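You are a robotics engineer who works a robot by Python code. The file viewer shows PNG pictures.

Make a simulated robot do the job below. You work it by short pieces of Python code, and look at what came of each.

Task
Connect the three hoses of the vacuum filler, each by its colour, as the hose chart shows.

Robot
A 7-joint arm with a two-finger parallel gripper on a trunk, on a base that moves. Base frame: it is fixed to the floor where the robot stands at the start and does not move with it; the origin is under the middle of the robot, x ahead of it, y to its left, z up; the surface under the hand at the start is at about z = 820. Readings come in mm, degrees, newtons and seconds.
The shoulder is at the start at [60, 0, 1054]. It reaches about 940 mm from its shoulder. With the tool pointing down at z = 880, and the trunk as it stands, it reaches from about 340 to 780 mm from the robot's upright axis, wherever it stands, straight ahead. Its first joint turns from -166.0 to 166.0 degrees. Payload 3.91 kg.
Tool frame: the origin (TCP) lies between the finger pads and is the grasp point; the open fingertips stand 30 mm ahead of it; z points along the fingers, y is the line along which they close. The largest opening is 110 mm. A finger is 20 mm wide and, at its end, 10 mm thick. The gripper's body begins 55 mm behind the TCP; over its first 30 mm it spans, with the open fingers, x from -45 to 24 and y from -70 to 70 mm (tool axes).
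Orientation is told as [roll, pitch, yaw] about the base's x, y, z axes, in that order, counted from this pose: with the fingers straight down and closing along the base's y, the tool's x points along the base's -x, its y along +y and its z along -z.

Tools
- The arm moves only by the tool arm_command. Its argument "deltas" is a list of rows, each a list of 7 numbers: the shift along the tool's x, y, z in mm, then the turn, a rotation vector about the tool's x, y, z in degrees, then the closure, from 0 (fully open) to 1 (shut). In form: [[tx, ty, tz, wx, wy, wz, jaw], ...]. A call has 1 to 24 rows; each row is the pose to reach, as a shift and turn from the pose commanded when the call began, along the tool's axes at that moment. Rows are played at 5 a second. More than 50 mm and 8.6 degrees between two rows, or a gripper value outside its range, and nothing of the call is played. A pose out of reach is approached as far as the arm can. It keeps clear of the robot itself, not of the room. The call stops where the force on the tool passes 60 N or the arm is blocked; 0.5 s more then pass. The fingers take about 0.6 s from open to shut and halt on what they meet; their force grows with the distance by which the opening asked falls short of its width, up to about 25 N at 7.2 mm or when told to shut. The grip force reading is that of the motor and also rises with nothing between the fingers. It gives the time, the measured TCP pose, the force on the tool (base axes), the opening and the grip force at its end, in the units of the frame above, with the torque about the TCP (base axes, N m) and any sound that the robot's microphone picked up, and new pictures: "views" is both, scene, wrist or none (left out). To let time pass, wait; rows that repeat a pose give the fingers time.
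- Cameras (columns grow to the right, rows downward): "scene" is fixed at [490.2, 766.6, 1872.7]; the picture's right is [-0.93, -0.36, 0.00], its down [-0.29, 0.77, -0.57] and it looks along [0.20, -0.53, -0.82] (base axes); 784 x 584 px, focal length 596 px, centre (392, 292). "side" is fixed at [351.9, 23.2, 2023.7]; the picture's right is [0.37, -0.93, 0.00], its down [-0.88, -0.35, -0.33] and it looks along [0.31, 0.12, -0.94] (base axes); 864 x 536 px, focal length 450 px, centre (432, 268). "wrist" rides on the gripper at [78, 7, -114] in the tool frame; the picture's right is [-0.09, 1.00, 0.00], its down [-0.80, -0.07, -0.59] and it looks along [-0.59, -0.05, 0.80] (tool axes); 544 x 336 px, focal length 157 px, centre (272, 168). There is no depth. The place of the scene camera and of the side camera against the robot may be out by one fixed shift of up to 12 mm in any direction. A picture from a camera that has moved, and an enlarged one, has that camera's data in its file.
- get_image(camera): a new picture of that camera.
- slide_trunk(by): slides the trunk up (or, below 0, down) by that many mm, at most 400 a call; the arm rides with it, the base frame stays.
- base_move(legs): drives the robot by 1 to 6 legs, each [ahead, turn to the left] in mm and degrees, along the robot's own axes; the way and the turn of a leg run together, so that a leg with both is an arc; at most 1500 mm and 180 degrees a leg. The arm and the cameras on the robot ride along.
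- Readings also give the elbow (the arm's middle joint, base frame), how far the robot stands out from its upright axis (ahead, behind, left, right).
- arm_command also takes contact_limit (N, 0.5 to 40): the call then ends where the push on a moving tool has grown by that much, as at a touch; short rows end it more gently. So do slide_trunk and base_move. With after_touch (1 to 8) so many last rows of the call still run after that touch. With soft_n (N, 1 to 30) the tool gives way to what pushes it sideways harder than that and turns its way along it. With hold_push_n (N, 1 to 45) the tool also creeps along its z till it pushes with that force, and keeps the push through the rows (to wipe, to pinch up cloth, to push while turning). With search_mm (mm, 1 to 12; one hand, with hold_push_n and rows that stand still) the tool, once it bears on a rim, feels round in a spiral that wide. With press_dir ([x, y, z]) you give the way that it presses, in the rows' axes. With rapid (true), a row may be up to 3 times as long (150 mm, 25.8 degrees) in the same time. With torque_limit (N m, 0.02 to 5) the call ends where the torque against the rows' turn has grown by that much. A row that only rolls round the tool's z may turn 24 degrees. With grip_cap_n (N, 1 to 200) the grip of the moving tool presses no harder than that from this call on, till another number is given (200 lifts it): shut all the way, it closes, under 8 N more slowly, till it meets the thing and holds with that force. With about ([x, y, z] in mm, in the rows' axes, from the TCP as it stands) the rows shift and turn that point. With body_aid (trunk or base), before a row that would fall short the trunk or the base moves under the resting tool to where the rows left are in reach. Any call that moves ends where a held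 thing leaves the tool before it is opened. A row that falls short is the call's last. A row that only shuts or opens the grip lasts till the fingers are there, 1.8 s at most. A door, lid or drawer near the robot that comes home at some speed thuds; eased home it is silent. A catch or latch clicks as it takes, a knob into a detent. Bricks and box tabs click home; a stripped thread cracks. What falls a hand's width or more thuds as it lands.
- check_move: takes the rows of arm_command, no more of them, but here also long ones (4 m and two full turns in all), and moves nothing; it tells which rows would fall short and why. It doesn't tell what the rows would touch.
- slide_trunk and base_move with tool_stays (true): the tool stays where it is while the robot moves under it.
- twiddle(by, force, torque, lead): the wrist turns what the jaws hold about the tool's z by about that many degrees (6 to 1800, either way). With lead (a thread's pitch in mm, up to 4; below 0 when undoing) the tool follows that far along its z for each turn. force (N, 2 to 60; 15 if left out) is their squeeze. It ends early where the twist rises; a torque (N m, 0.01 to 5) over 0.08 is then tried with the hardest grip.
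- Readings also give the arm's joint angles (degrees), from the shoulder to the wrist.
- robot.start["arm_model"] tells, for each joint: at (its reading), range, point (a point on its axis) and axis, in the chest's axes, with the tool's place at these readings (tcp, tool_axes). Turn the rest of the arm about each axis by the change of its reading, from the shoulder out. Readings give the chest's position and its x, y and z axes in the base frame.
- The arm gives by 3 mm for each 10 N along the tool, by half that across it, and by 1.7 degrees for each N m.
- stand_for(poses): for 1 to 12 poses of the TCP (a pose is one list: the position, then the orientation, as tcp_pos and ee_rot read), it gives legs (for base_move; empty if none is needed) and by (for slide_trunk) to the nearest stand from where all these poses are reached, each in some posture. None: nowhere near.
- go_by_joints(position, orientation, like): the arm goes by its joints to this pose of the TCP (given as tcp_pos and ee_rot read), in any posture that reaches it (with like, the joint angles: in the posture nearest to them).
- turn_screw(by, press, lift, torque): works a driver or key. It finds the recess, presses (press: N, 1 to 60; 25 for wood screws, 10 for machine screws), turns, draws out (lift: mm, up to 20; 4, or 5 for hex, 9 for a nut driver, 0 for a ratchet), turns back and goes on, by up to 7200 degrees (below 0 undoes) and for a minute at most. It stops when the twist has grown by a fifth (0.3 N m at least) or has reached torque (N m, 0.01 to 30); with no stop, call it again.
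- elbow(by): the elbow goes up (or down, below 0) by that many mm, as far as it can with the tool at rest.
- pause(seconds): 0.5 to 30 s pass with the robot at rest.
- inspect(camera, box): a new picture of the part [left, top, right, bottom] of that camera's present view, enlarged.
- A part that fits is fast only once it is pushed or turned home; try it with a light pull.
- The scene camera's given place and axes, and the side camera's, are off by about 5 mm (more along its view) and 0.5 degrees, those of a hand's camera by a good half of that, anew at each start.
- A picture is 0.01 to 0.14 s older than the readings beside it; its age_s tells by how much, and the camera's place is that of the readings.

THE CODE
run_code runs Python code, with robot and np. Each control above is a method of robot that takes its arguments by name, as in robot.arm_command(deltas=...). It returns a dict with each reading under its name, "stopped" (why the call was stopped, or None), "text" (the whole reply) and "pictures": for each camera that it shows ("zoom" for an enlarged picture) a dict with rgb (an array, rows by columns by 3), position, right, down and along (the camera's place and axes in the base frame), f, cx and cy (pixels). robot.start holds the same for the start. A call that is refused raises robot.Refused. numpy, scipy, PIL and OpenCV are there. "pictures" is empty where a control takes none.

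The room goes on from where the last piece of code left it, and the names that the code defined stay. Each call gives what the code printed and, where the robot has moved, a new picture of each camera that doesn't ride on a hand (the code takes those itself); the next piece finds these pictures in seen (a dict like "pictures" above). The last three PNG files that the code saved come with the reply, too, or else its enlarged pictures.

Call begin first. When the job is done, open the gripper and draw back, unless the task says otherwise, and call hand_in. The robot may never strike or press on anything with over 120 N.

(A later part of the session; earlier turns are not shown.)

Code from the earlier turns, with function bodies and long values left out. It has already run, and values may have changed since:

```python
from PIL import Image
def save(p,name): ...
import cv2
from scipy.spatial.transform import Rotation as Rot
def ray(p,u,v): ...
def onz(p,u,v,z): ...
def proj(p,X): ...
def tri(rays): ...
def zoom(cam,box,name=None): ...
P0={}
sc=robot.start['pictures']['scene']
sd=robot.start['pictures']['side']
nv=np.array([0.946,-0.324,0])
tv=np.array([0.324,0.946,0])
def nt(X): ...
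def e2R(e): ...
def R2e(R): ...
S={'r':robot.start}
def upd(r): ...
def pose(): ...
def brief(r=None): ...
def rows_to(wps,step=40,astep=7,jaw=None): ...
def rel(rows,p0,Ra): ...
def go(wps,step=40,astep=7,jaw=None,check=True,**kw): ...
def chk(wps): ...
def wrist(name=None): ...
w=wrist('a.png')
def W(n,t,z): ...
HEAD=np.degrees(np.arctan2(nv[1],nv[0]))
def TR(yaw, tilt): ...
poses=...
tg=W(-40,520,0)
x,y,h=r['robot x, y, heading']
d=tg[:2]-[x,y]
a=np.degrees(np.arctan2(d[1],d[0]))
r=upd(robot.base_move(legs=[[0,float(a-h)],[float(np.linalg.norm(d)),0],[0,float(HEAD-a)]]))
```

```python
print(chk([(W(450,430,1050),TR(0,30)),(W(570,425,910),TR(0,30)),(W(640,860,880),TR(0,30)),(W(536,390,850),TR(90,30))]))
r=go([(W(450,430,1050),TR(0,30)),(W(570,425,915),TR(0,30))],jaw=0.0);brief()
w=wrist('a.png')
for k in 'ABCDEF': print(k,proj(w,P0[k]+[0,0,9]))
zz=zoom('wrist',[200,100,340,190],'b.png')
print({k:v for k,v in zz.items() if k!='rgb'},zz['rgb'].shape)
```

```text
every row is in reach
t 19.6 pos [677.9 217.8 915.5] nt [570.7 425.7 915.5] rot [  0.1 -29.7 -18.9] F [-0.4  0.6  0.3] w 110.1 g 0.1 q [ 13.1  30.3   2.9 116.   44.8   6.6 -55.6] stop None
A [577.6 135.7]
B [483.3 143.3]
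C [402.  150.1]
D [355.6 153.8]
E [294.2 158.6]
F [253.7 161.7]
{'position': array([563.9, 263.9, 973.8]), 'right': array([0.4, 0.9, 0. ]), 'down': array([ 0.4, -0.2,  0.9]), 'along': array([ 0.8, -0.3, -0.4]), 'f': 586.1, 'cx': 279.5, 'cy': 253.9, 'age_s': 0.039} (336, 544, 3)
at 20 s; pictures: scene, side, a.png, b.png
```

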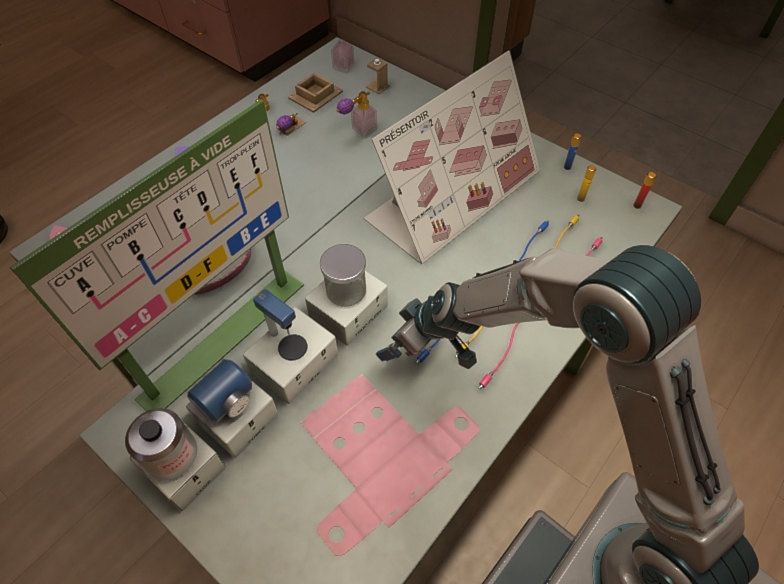

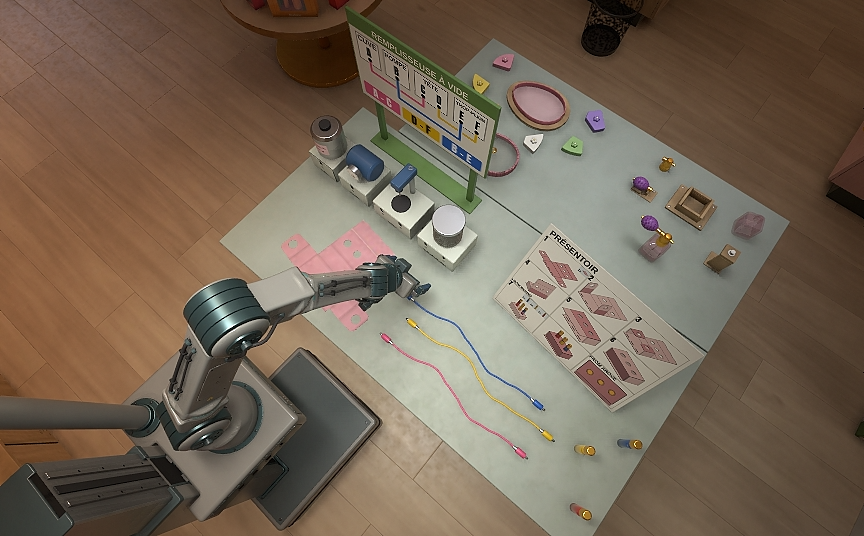

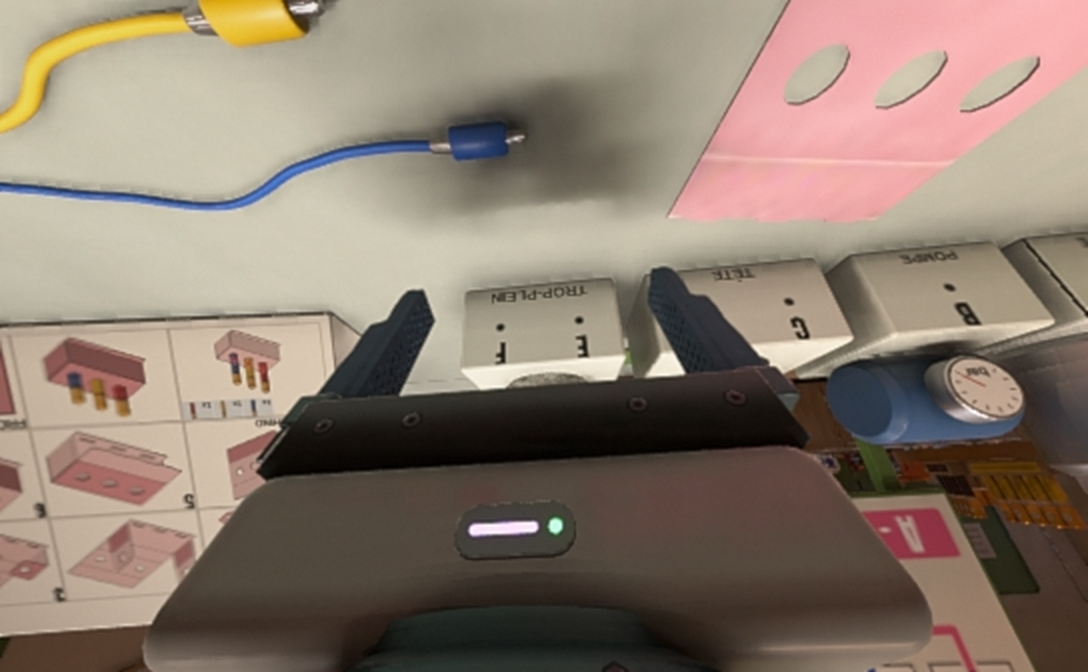

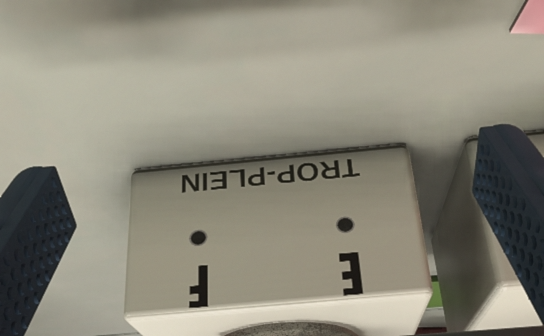

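```python
r=upd(robot.slide_trunk(by=-150,tool_stays=True));brief()
PT={k:P0[k]+[0,0,9] for k in 'ABCDEF'}
OB=[]
def wzoom(X,w,half=45,name=None):
    u,v=proj(w,X);hh=half*336/544
    l=int(np.clip(u-half,0,544-2*half));t=int(np.clip(v-hh,0,336-2*hh-1))
    return zoom('wrist',[l,t,l+2*half,t+round(2*hh)],name)
def find_hole(z,X,rad=40):
    u,v=proj(z,X);g=cv2.GaussianBlur(cv2.cvtColor(z['rgb'],cv2.COLOR_RGB2GRAY).astype(np.float32),(0,0),1)
    dist=(X-z['position'])@z['along'];rp=3.3*z['f']/dist
    x0,x1,y0,y1=int(max(0,u-rad)),int(min(544,u+rad)),int(max(0,v-rad)),int(min(336,v+rad))
    if x1-x0<10 or y1-y0<10: return None
    bg=np.percentile(g[y0:y1,x0:x1],70);dk=np.percentile(g[y0:y1,x0:x1],2)
    m=(g<(bg+dk)/2).astype(np.uint8)
    best=None
    for c in cv2.findContours(m,cv2.RETR_LIST,cv2.CHAIN_APPROX_NONE)[0]:
        a=cv2.contourArea(c)
        if len(c)<12 or not(0.35<a/(np.pi*rp**2)<2.5):continue
        e=cv2.fitEllipse(c);fill=a/(np.pi*e[1][0]*e[1][1]/4)
        if not 0.95<fill<1.05 or a/cv2.contourArea(cv2.convexHull(c))<0.92: continue
        d=np.hypot(e[0][0]-u,e[0][1]-v)
        if d<rad*1.3 and (best is None or d<best[0]):best=(d,e[0][0]+.5,e[0][1]+.5,(max(e[1])+1)*dist/z['f'])
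    return best
def survey(keys,tiles=None):
    w=wrist();p,R=pose()
    for k in keys:
        u,v=proj(w,PT[k])
        if not(10<u<534 and 10<v<200):continue
        z=wzoom(PT[k],w);b=find_hole(z,PT[k],50)
        if b is None: print(k,'none');continue
        OB.append((k,p,R,{a:z[a] for a in z if a!='rgb'},b[1],b[2]));print(k,np.round(b,1),end='; ')
        if tiles is not None:
            im=z['rgb'].copy();cv2.circle(im,(int(b[1]),int(b[2])),3,(255,0,0),-1);tiles.append(cv2.resize(im,(272,168)))
    print()
def sheet(tiles,name,nc=4):
    t=list(tiles)
    while len(t)%nc:t.append(np.zeros_like(t[0]))
    Image.fromarray(np.vstack([np.hstack(t[i:i+nc]) for i in range(0,len(t),nc)])).save(name)
T=[]
survey('BCEF',T)
for (n,t,z,yaw,tilt,keys) in [(620,425,890,0,30,'CDEF'),(620,585,890,0,30,'BCDE'),(620,734,890,0,30,'ABC'),(620,860,890,0,30,'AB')]:
    go([(W(n,t,z),TR(yaw,tilt))]);upd(robot.pause(seconds=0.5));brief();survey(keys,T)
sheet(T,'a.png');wrist('b.png');wzoom(PT['A'],wrist(),name='c.png')
```

```text
t 22.4 pos [678.8 218.7 915.3] nt [571.3 426.8 915.3] rot [  0.1 -29.7 -19. ] F [0.7 0.3 0.4] w 110.1 g 0.1 q [ -7.8  16.7 -22.  108.5  26.8  29.1 -33.5] stop None
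B [ 46.2 231.6 167.7   8.7]; C [ 41.8 231.2 174.4   7.8]; E [ 28.7 250.4 176.1   6.9]; F [ 24.1 254.6 179.1   6.9]; 
t 23.7 pos [722.8 198.2 888.5] nt [619.6 421.7 888.5] rot [  0.  -30.2 -18.9] F [ 0.5  0.  -0.5] w 110.1 g 0.1 q [ -4.8  24.8 -19.1 101.5  30.5  28.  -35.4] stop None
C [ 60.3 213.6 181.4   9. ]; D [ 47.  228.1 182.3   7.4]; E [ 33.8 245.4 186.7   6.7]; F [ 25.4 256.8 189.1   6.7]; 
t 25.6 pos [779.2 353.1 892.3] nt [622.7 586.5 892.3] rot [  0.  -30.3 -19. ] F [ 0.3  0.2 -0.6] w 110.1 g 0.0 q [-30.8  25.4 -28.  101.7  18.6  26.1  -7.5] stop None
B [ 58.5 218.9 183.    7.9]; C [ 42.7 233.2 186.7   6.7]; D [ 33.2 247.6 185.3   6.8]; E [ 24.1 261.8 193.    7.2]; 
t 27.3 pos [821.2 496.5 889.9] nt [616.  735.8 889.9] rot [ -0.3 -29.9 -18.8] F [-0.4  0.7  0.9] w 110.1 g 0.0 q [-51.2  32.7 -36.4  93.5  14.1  31.5  12.7] stop None
A [ 43.6 232.9 174.2   7.5]; B [ 31.7 244.5 177.5   6.9]; C none

t 29.0 pos [865.9 611.9 890.3] nt [620.9 859.4 890.3] rot [  0.4 -29.7 -18.8] F [ 0.  -0.8 -0.7] w 110.1 g 0.2 q [-59.1  43.1 -39.3  77.2  15.7  41.1  23.4] stop None
A [ 46.7 235.3 194.6   6.8]; B [ 37.  247.9 193.7   7.3];
at 29 s; pictures: scene, side, a.png, b.png, c.png
```

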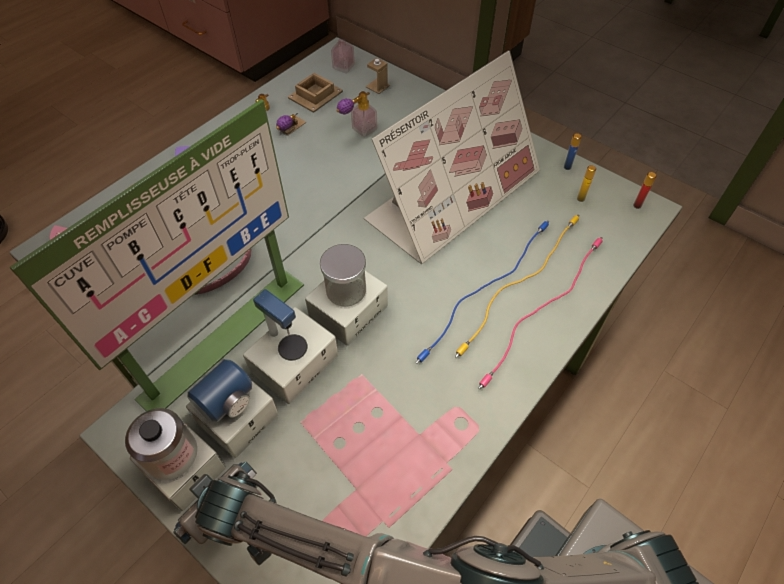

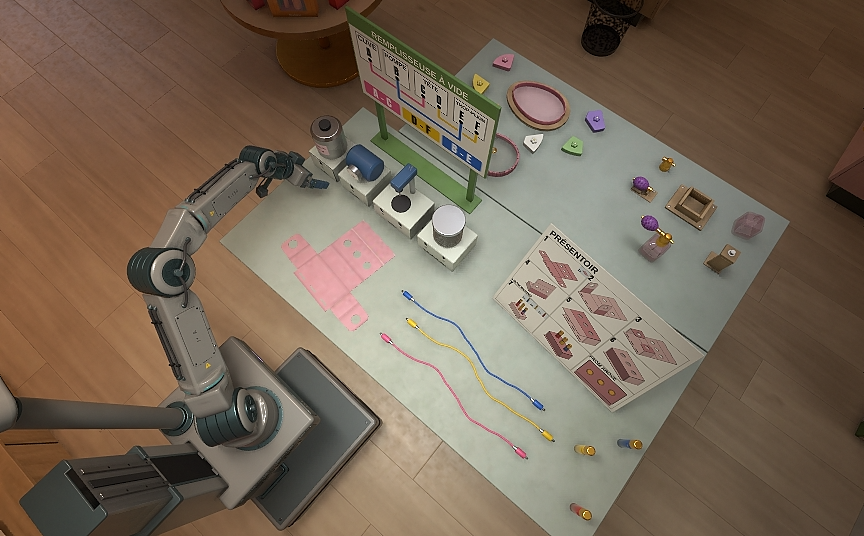

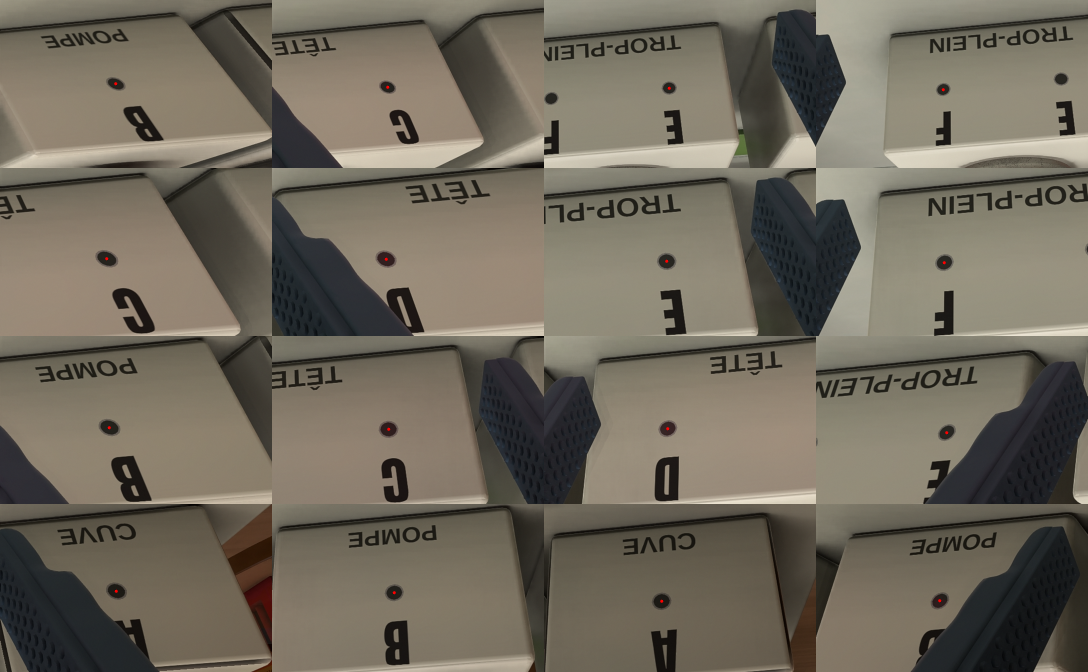

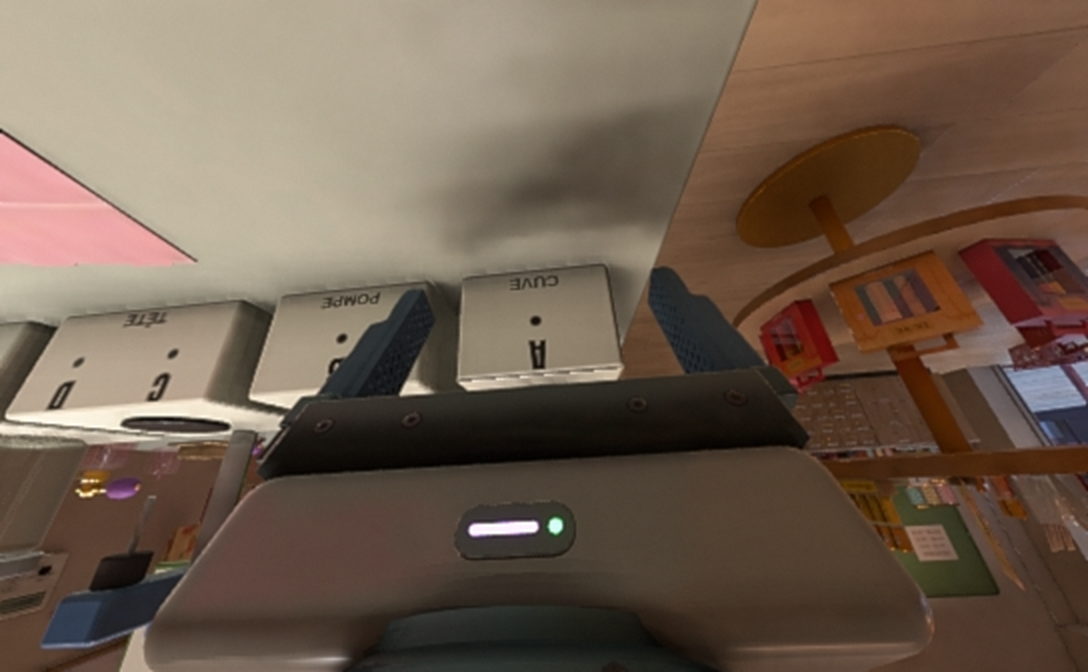

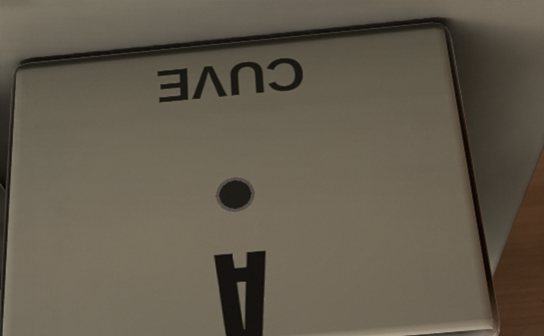

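```python
T=[]
for (n,t,z,yaw,tilt,keys) in [(580,760,930,25,15,'AB'),(590,700,900,-25,45,'BCD'),(590,620,950,0,5,'BCDE'),(600,560,900,35,30,'BCD'),(590,500,910,-35,25,'DEF'),(590,440,910,20,45,'CDEF'),(600,420,950,0,10,'DEF')]:
    go([(W(n,t,z),TR(yaw,tilt))]);upd(robot.pause(seconds=0.5));brief();survey(keys,T)
sheet(T,'a.png')
from scipy.optimize import least_squares
def fixcam(z,x,R=None):
    # x: 3 shift (tool axes), 3 rot (tool axes, deg)
    if R is None:R=pose()[1]
    dR=R@Rot.from_rotvec(np.radians(x[3:6])).as_matrix()@R.T
    c=dict(z);c['position']=z['position']+R@x[:3]
    for a in('right','down','along'):c[a]=dR@z[a]
    return c
def res(x,pri=True):
    o=[]
    for k,p,R,z,u,v in OB:
        i='ABCDEF'.index(k);X=x[6+3*i:9+3*i];c=fixcam(z,x,R)
        o+=list((proj(c,X)-[u,v])*((X-c['position'])@c['along'])/c['f']/0.4)
    return np.array(o+(list(x[:3]/2.5)+list(x[3:6]/0.3) if pri else []))
x0=np.concatenate([np.zeros(6)]+[PT[k] for k in 'ABCDEF'])
s=least_squares(res,x0,loss='soft_l1');HE=s.x[:6].copy()
cov=np.linalg.inv(s.jac.T@s.jac)
print('HE',np.round(HE,2).tolist(),np.round(np.sqrt(np.diag(cov))[:9],2).tolist())
for i,k in enumerate('ABCDEF'):PT[k]=s.x[6+3*i:9+3*i].copy();print(k,nt(PT[k]))
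print((res(s.x,False)*0.4).reshape(-1,2).T)
```

```text
t 30.9 pos [794.  529.7 930.7] nt [579.5 758.4 930.7] rot [  0.  -15.    5.7] F [-0.3 -0.1 -0.3] w 110.1 g 0.0 q [-42.5  29.4 -25.8  84.4  16.8  54.5 -12.8] stop None
A [ 34.9 240.8 180.2   7.1]; B [ 39.8 239.7 183.6   7.2]; 
t 33.7 pos [786.4 473.  899.6] nt [590.7 702.3 899.6] rot [  0.  -45.2 -43.7] F [ 0.   0.4 -0.2] w 110.1 g 0.1 q [-75.6  41.3 -64.  103.1   5.   24.2  48.8] stop None
B [ 23.9 251.2 179.4   7. ]; C [  6.8 268.6 172.4   6.7]; D none

t 36.0 pos [757.6 393.6 949.3] nt [589.2 617.8 949.3] rot [ -0.2  -4.8 -19.1] F [ 0.2 -0.2  0. ] w 110.1 g 0.1 q [-33.8  30.4 -33.4  80.5  17.   69.1  -1.7] stop None
B none
C [ 31.1 251.1 187.2   6.9]; D [ 28.1 254.  190.9   7. ]; E none

t 38.3 pos [749.5 336.9 899.9] nt [599.9 561.5 899.9] rot [  0.1 -30.1  15.9] F [-1.  -0.2  0.8] w 110.1 g 0.0 q [-11.8  22.4 -15.6 102.3  40.7  38.1 -66.3] stop None
B [ 32.3 246.1 171.3   6.8]; C [ 41.4 233.  170.3   6.8]; D [ 45.1 229.7 179.    7.1]; 
t 41.4 pos [720.6 281.6 910.6] nt [590.4 499.9 910.6] rot [  0.1 -25.  -53.4] F [-0.6  0.5  0. ] w 110.1 g 0.0 q [-46.3  31.3 -56.6 100.3  20.1  40.1  19.1] stop None
D none
E [ 11.6 271.6 178.    6.7]; F [  8.7 274.4 179.6   7.1]; 
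t 44.1 pos [700.9 223.6 909.3] nt [590.6 438.6 909.3] rot [  0.2 -45.    0.8] F [0.3 0.5 0. ] w 110.1 g 0.1 q [ 17.5  18.1   2.3 112.4  67.3  26.5 -92.9] stop None
C [ 40.9 238.  166.4   6.8]; D [ 39.2 234.7 163.2   6.7]; E [ 38.2 239.  170.    6.9]; F [ 34.8 243.6 171.9   7.3]; 
t 46.3 pos [703.7 203.2 948.8] nt [599.9 420.2 948.8] rot [  0.  -10.1 -19.2] F [-0.6  0.7  0.1] w 110.1 g 0.1 q [ -8.6  27.7 -25.7  83.   16.   62.6 -20.9] stop None
D none
E [ 36.1 248.1 190.    6.8]; F [ 32.5 256.8 194.1   6.8]; 
HE [0.85, 1.85, 5.52, -0.53, -0.81, 0.28] [1.09, 0.82, 1.18, 0.1, 0.19, 0.09, 0.83, 0.81, 1.41]
A [672.  854.3 860.5]
B [674.4 730.  859.5]
C [675.6 613.6 859.6]
D [676.  545.7 859.6]
E [678.2 451.9 859.6]
F [678.  388.  860.1]
[[-0.2 -0.2  0.1  0.3 -0.1 -0.  -0.7 -0.9  2.3  0.7  0.  -0.1 -0.2 -0.2
   0.1  0.1  0.2  0.2 -0.3 -1.4  0.3  0.  -0.1 -0.4 -0.6  1.   0.4  0.3
   0.3 -0.4 -0.4  0.4  0.2]
 [ 0.3  0.1  0.  -0.1 -0.4 -0.6 -0.1  0.  -0.5 -0.5 -0.7 -0.4  1.8  1.3
  -0.2 -0.8 -0.2  0.1  0.3 -0.   0.4  0.2 -0.3  0.2  0.2  0.2 -0.   0.3
   0.4  0.9  1.3 -0.7 -0.9]]
at 46 s; pictures: scene, side, a.png
```

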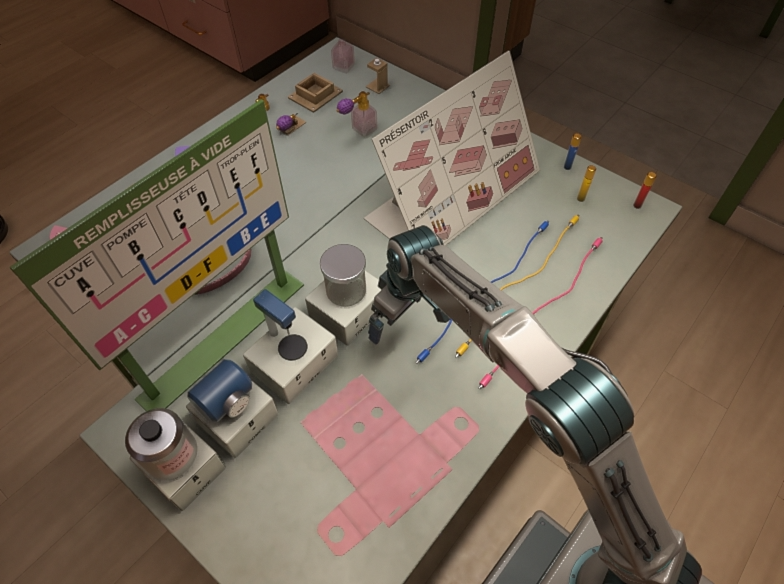

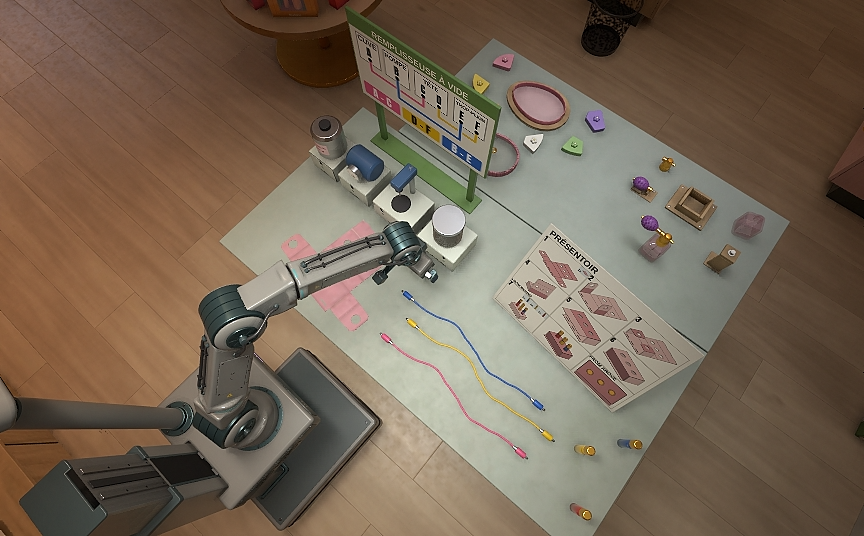

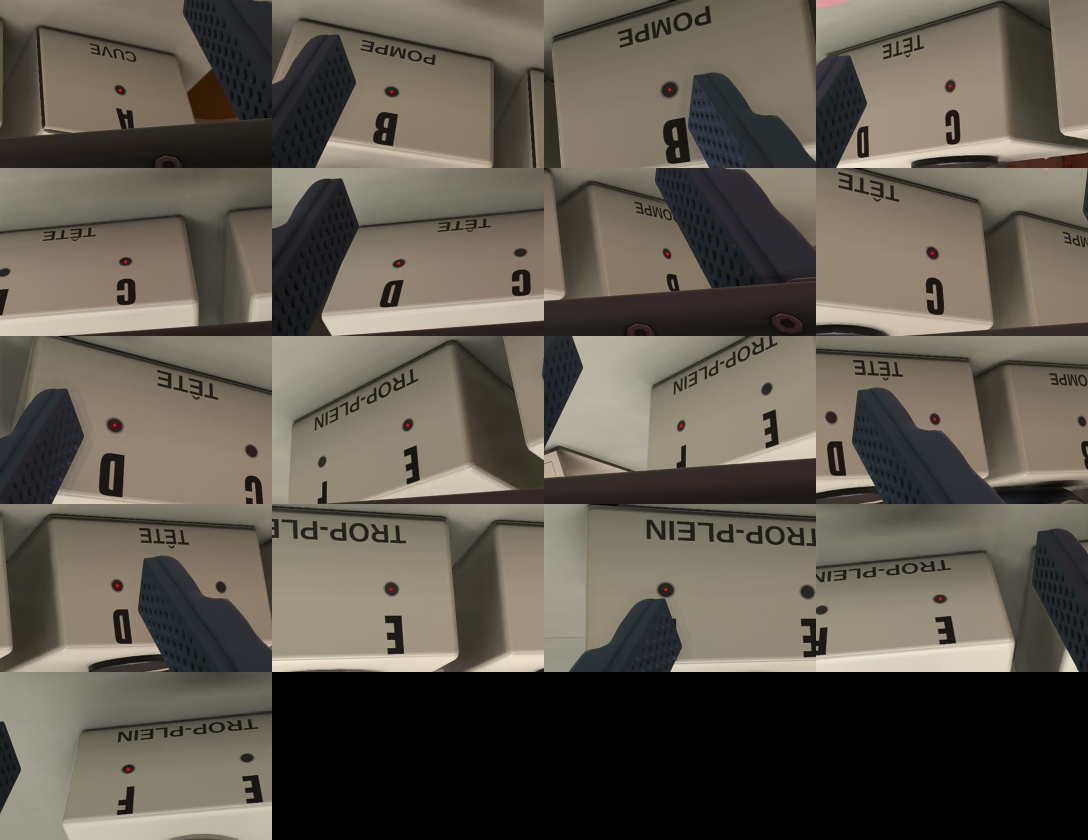

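```python
def jaw(width,n=3,**kw):
    j=float(np.clip(1-width/110,0,1));S['jaw']=j
    return upd(robot.arm_command(deltas=[[0,0,0,0,0,0,j]]*n,**kw))
def overlay(z,pts,name=None,lines=(),scale=2):
    im=cv2.resize(z['rgb'],None,fx=scale,fy=scale,interpolation=cv2.INTER_CUBIC)
    for X in pts:
        u,v=proj(z,X)*scale;cv2.drawMarker(im,(int(u),int(v)),(255,0,0),cv2.MARKER_CROSS,12,1)
    for a,b in lines:
        cv2.line(im,tuple(int(x) for x in proj(z,a)*scale),tuple(int(x) for x in proj(z,b)*scale),(0,255,0),1)
    if name:Image.fromarray(im).save(name)
    return im
go([(W(590,330,900),TR(0,30))])
ims=[]
for wd in (30,0):
    jaw(wd);brief();p,R=pose();wd=S['r']['width']
    w=fixcam(wrist(),HE);z=fixcam(wzoom(p+R@[0,0,20],w),HE)
    ims.append(overlay(z,[p+R@[sx*10,sy*wd/2,zz_] for sx in(-1,1) for sy in(-1,1) for zz_ in (30,0)]))
Image.fromarray(np.vstack(ims)).save('a.png')
go([(W(590,330,862),TR(0,30))]);brief()
r=go([(W(590,330,840),TR(0,30))],step=2,contact_limit=3);brief()
p,R=pose();print('corner',nt(p+R@[10,0,30]))
zoom('scene',[*(proj(sc,p)-[65,40]),*(proj(sc,p)+[65,57])],'b.png')
```

```text
t 48.5 pos [666.8 121.8 902.1] nt [591.3 331.3 902.1] rot [  0.1 -30.  -18.5] F [-0.2 -0.6 -0.2] w 30.5 g 0.1 q [  8.2  23.6 -16.4 100.4  34.4  33.1 -48.5] stop None
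t 49.5 pos [666.8 121.8 902. ] nt [591.3 331.3 902. ] rot [  0.1 -30.1 -18.7] F [-0.3 -0.1 -0.8] w 0.0 g 17.2 q [  8.2  23.6 -16.4 100.4  34.4  33.1 -48.5] stop None
t 50.3 pos [664.5 121.8 861.8] nt [589.2 330.5 861.8] rot [  0.  -30.1 -19.1] F [-0.3 -0.7  0.1] w 0.0 g 18.4 q [ 10.8  26.  -13.2 103.6  38.3  27.8 -53. ] stop None
STOP time: 52.3
tcp_pos: [663.7, 120.6, 851.2]
ee_rot: [0.0, -30.1, -19.1]
wrist_force: [-0.1, 0.3, 1.0]
wrist_torque: [0.03, 0.0, -0.03]
width: 0.0
grasp_force: 18.3
joint angles: [11.9, 26.9, -12.1, 104.0, 39.4, 26.5, -54.5]
elbow: [368.8, 364.1, 1227.2]
joints allow a turn about the tool's z of: [250.0, -200.0]
trunk travel left (down, up): [-349.0, 261.0]
robot x, y, heading: [139.9, 504.7, -20.4]
stands out: [647.0, 257.0, 258.0, 258.0]
chest position: [139.7, 501.9, 903.4]
chest axes: [[0.9388, -0.3444, 0.0], [0.3444, 0.9388, 0.0], [0.0, 0.0, 1.0]]
stopped in row 7: the force on the tool changed by as much as was asked; the commanded pose now lies on the row's line, as far along as the tool got
t 52.3 pos [663.7 120.6 851.2] nt [588.8 329.1 851.2] rot [  0.  -30.1 -19.1] F [-0.1  0.3  1. ] w 0.0 g 18.3 q [ 11.9  26.9 -12.1 104.   39.4  26.5 -54.5] stop stopped in row 7: the force on the tool changed by as much as was asked; the commanded pose now lies on the row's line, as far along as the tool got
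corner [595.2 329.1 820.2]
at 52 s; pictures: scene, side, a.png, b.png
```

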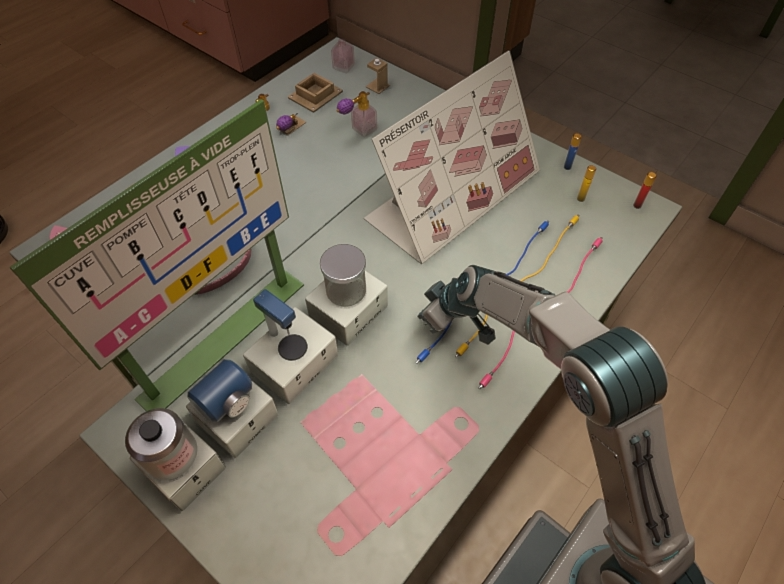

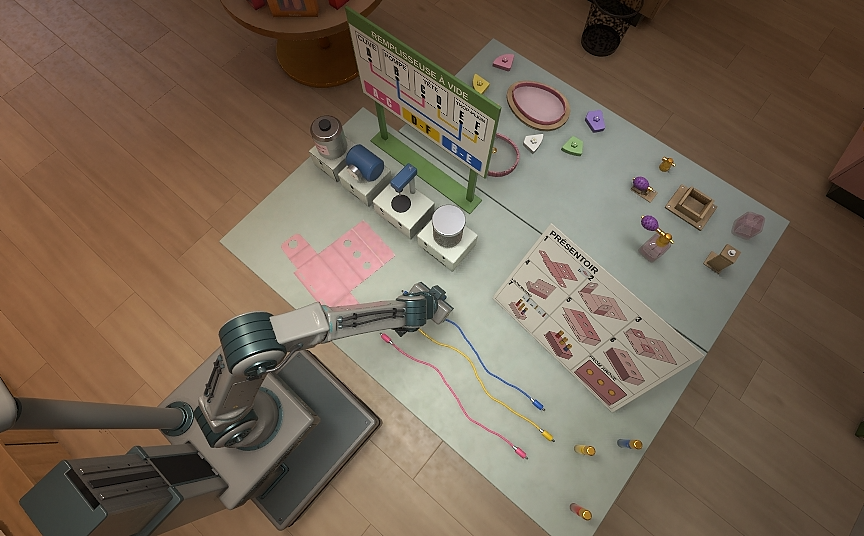

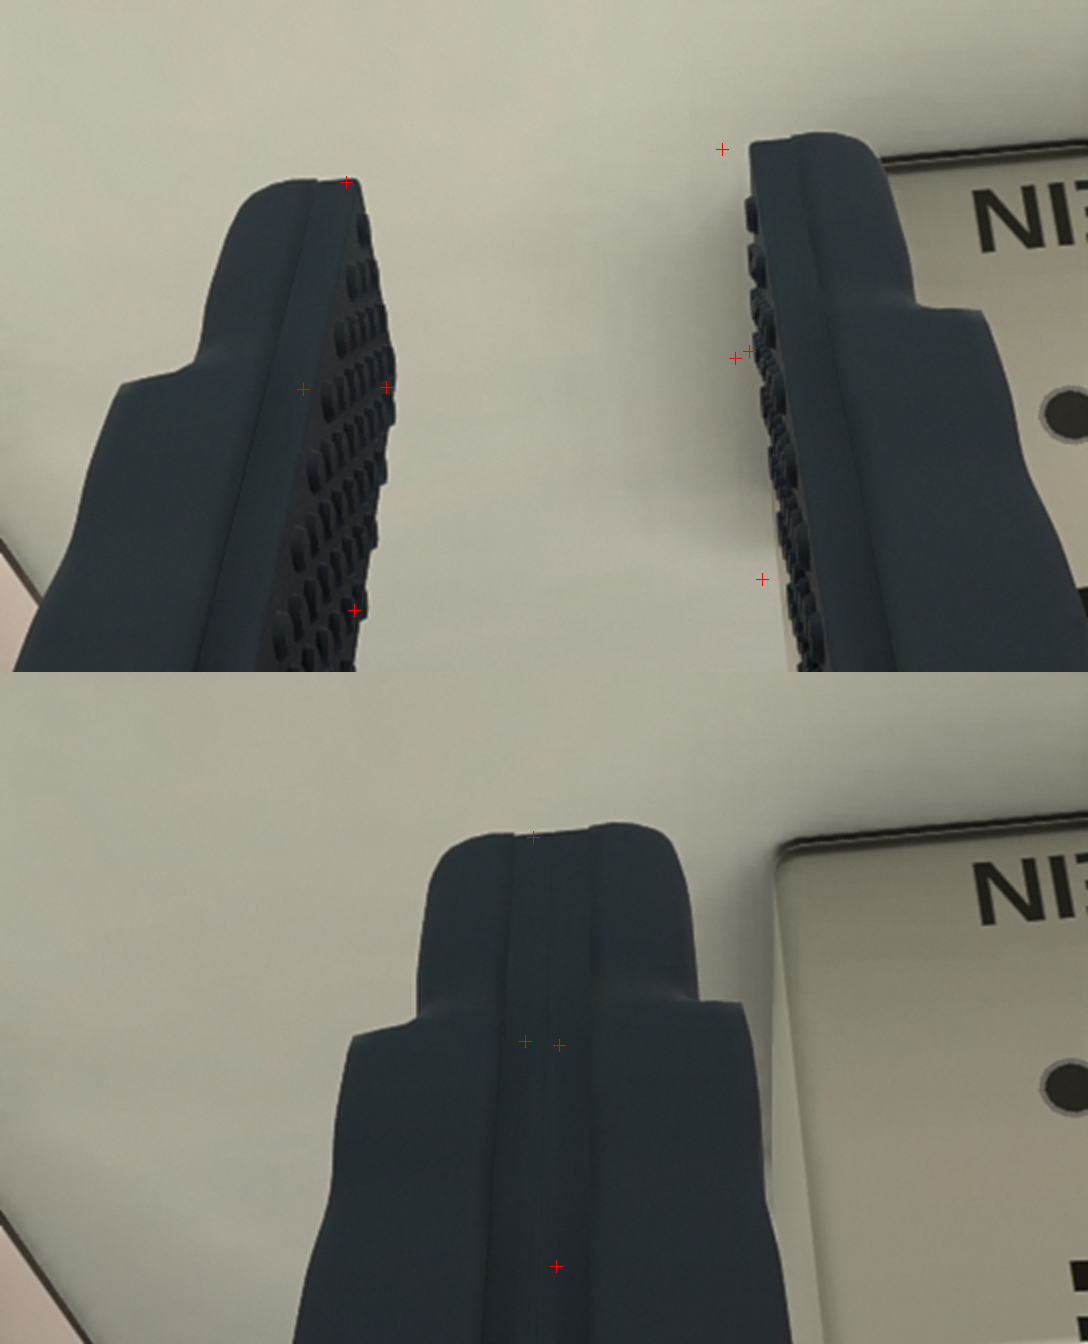

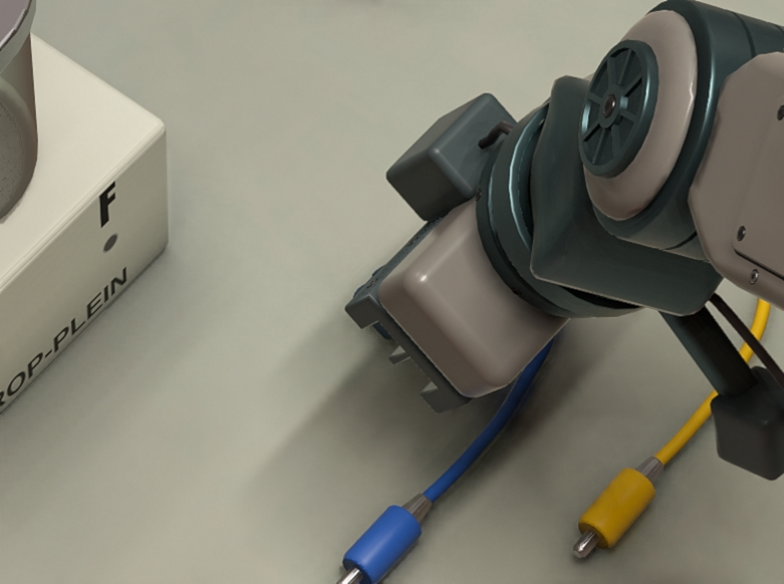

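```python
go([(W(590,330,902),TR(0,30))]);p,R=pose()
w=wrist();zf=wzoom(p+R@[0,0,20],fixcam(w,HE))
g=cv2.cvtColor(zf['rgb'],cv2.COLOR_RGB2GRAY)
row=g[125];xs=np.where(row[150:380]<80)[0]+150;uc=(xs.min()+xs.max()+1)/2
print('finger mid at row125',uc,'top',np.where(g[:,276]<80)[0].min(),proj(fixcam(zf,HE),p+R@[10,0,30]))
FO=(p+R@[10,0,30],R,{a:zf[a] for a in zf if a!='rgb'},276.3,float(np.where(g[:,276]<80)[0].min()))
def res2(x):
    X,R,z,u,v=FO;c=fixcam(z,x,R)
    return np.concatenate([res(x),(proj(c,X)-[u,v])*0.16/np.array([0.08,0.3])])
s=least_squares(res2,s.x,loss='soft_l1');HE=s.x[:6].copy();print(np.round(HE,2).tolist(),res2(s.x)[-2:])
for i,k in enumerate('ABCDEF'):PT[k]=s.x[6+3*i:9+3*i].copy();print(k,nt(PT[k]))
go([(W(480,380,930),TR(45,15)),(W(417,420,900),TR(90,5))],jaw=0.0);brief()
w=fixcam(wrist('a.png'),HE)
z=fixcam(wzoom(W(416,372,828),w),HE);overlay(z,[W(416,372,828)],'b.png')
```

```text
finger mid at row125 255.0 top 77 [267.4  81.6]
[0.38, 0.33, 5.28, -0.55, -0.83, 0.29] [-0.2  0.1]
A [672.5 852.9 861.1]
B [674.9 728.5 860.2]
C [676.1 612.2 860.2]
D [676.4 544.3 860.3]
E [678.5 450.4 860. ]
F [677.5 386.8 860.8]
t 56.4 pos [529.9 261.4 900.2] nt [416.6 419.  900.2] rot [-0.2 -5.2 71.4] F [-0.9 -1.  -0.4] w 109.3 g 0.0 q [  11.8    8.9   -4.4  116.     6.9   56.7 -111.5] stop None
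at 56 s; pictures: scene, side, a.png, b.png
```

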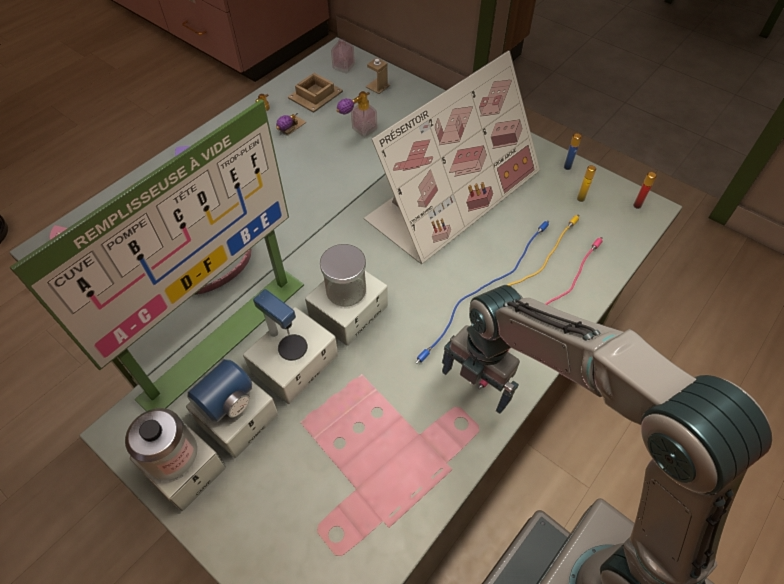

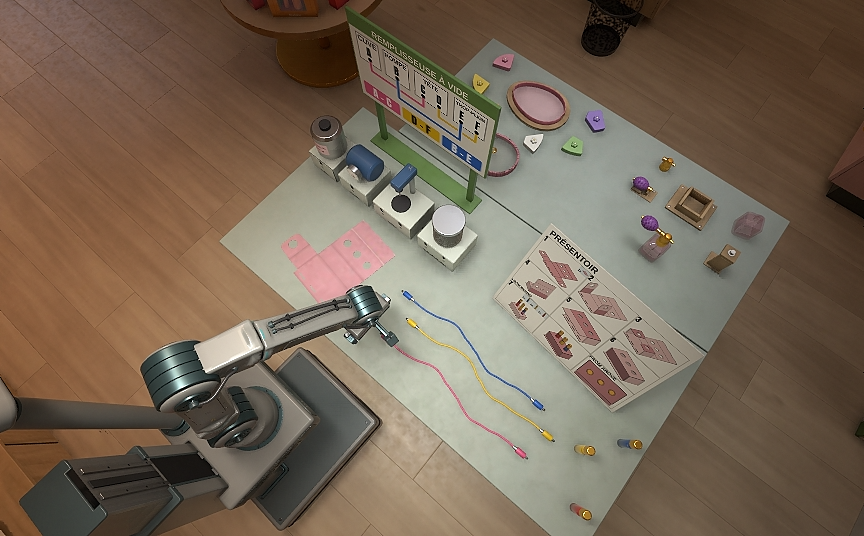

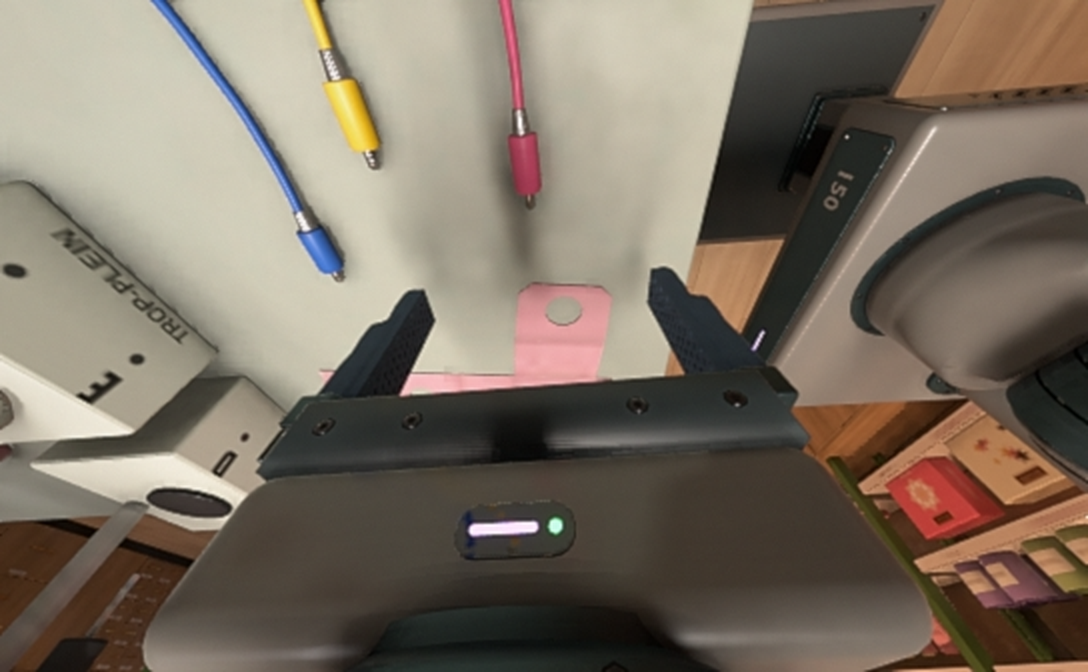

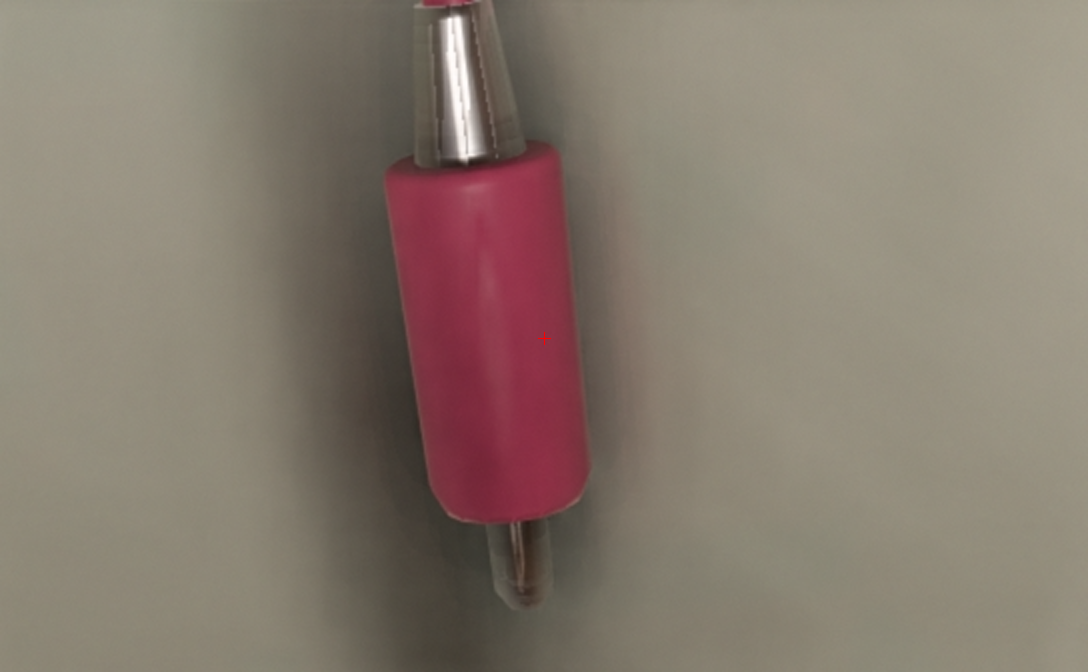

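```python
HUE={'p':(160,179),'b':(100,122),'y':(15,32)}
def body_contour(z,col,X,dbg=None):
    hsv=cv2.cvtColor(cv2.GaussianBlur(z['rgb'],(0,0),0.8),cv2.COLOR_RGB2HSV)
    h=hsv[...,0].astype(int);lo,hi=HUE[col]
    m=((h>=lo)&(h<=hi)&(hsv[...,1]>(125 if col!='y' else 140))&(hsv[...,2]>35)).astype(np.uint8)
    dist=(X-z['position'])@z['along'];k=int(8*z['f']/dist)|1
    m=cv2.morphologyEx(m,cv2.MORPH_CLOSE,np.ones((5,5),np.uint8))
    core=cv2.morphologyEx(m,cv2.MORPH_OPEN,cv2.getStructuringElement(cv2.MORPH_ELLIPSE,(k,k)))
    n,lab,st,cen=cv2.connectedComponentsWithStats(core)
    uv=proj(z,X);i=1+np.argmin(np.linalg.norm(cen[1:]-uv,axis=1))
    kk=int(k/4)|1
    mm=m&cv2.dilate((lab==i).astype(np.uint8),cv2.getStructuringElement(cv2.MORPH_ELLIPSE,(kk,kk)))
    c=max(cv2.findContours(mm,cv2.RETR_EXTERNAL,cv2.CHAIN_APPROX_NONE)[0],key=cv2.contourArea)
    hull=cv2.convexHull(c)
    pts=np.array([q[0] for q in c if cv2.pointPolygonTest(hull,(float(q[0][0]),float(q[0][1])),True)<1.5],float)+0.5
    return pts
def projN(z,Xs):
    q=Xs-z['position'];d=q@z['along'];return np.c_[z['cx']+z['f']*(q@z['right'])/d,z['cy']+z['f']*(q@z['down'])/d]
def cylpts(c,a,r,L,e=1.2):
    u=np.cross(a,[0,0,1.]);u/=np.linalg.norm(u);v=np.cross(a,u);th=np.linspace(0,2*np.pi,48,endpoint=False)
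    ring=np.outer(np.cos(th),u)+np.outer(np.sin(th),v)
    return np.vstack([c+a*s_*(L/2-e+e*np.sin(b))+ring*(r-e+e*np.cos(b)) for s_ in(-1,1) for b in (0,.8,1.57)])
def sdist(pts,P):
    from scipy.spatial import ConvexHull
    H=ConvexHull(P).equations
    return (pts@H[:,:2].T+H[:,2]).max(1)
def axis(yaw,pitch=0):
    y=np.radians(HEAD+yaw);q=np.radians(pitch);return np.array([np.cos(y)*np.cos(q),np.sin(y)*np.cos(q),np.sin(q)])
def fitplug(z,col,X,yaw,free=False,z0=820,name=None):
    pts=body_contour(z,col,X)
    def un(x):
        r_,L_=(x[3],x[4]) if free else (PR,PL)
        return np.array([x[0],x[1],z0+r_]),axis(x[2]),r_,L_
    f=lambda x:sdist(pts,projN(z,cylpts(*un(x))))+0.5
    s=least_squares(f,[X[0],X[1],yaw]+([7.5,24] if free else []),loss='soft_l1',diff_step=1e-5)
    c,a,r_,L_=un(s.x)
    print('plug',nt(c),'yaw %.1f r %.2f L %.2f rms %.2f'%(s.x[2],r_,L_,np.sqrt(np.mean(s.fun**2))))
    im=overlay(z,[c,c+a*(L_/2+10),c-a*(L_/2+10)])
    cv2.polylines(im,[cv2.convexHull((projN(z,cylpts(c,a,r_,L_))*2).astype(np.int32))],True,(0,255,0),1)
    if name:Image.fromarray(im).save(name)
    return c,s.x[2],r_,L_
c,yw,PR,PL=fitplug(z,'p',W(420,372,828),90,True,name='a.png')
zy=fixcam(wzoom(W(494,345,828),w),HE);fitplug(zy,'y',W(494,345,828),90,True,name='b.png')
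zb=fixcam(wzoom(W(546,405,828),w),HE);fitplug(zb,'b',W(546,405,828),90,True,name='c.png')
```

```text
plug [420.3 372.4 826.7] yaw 90.6 r 6.67 L 24.45 rms 0.97
plug [493.7 345.7 827.4] yaw 91.1 r 7.43 L 25.05 rms 2.91
plug [546.3 408.2 826.2] yaw 88.2 r 6.18 L 22.60 rms 2.31
at 56 s; pictures: a.png, b.png, c.png
```

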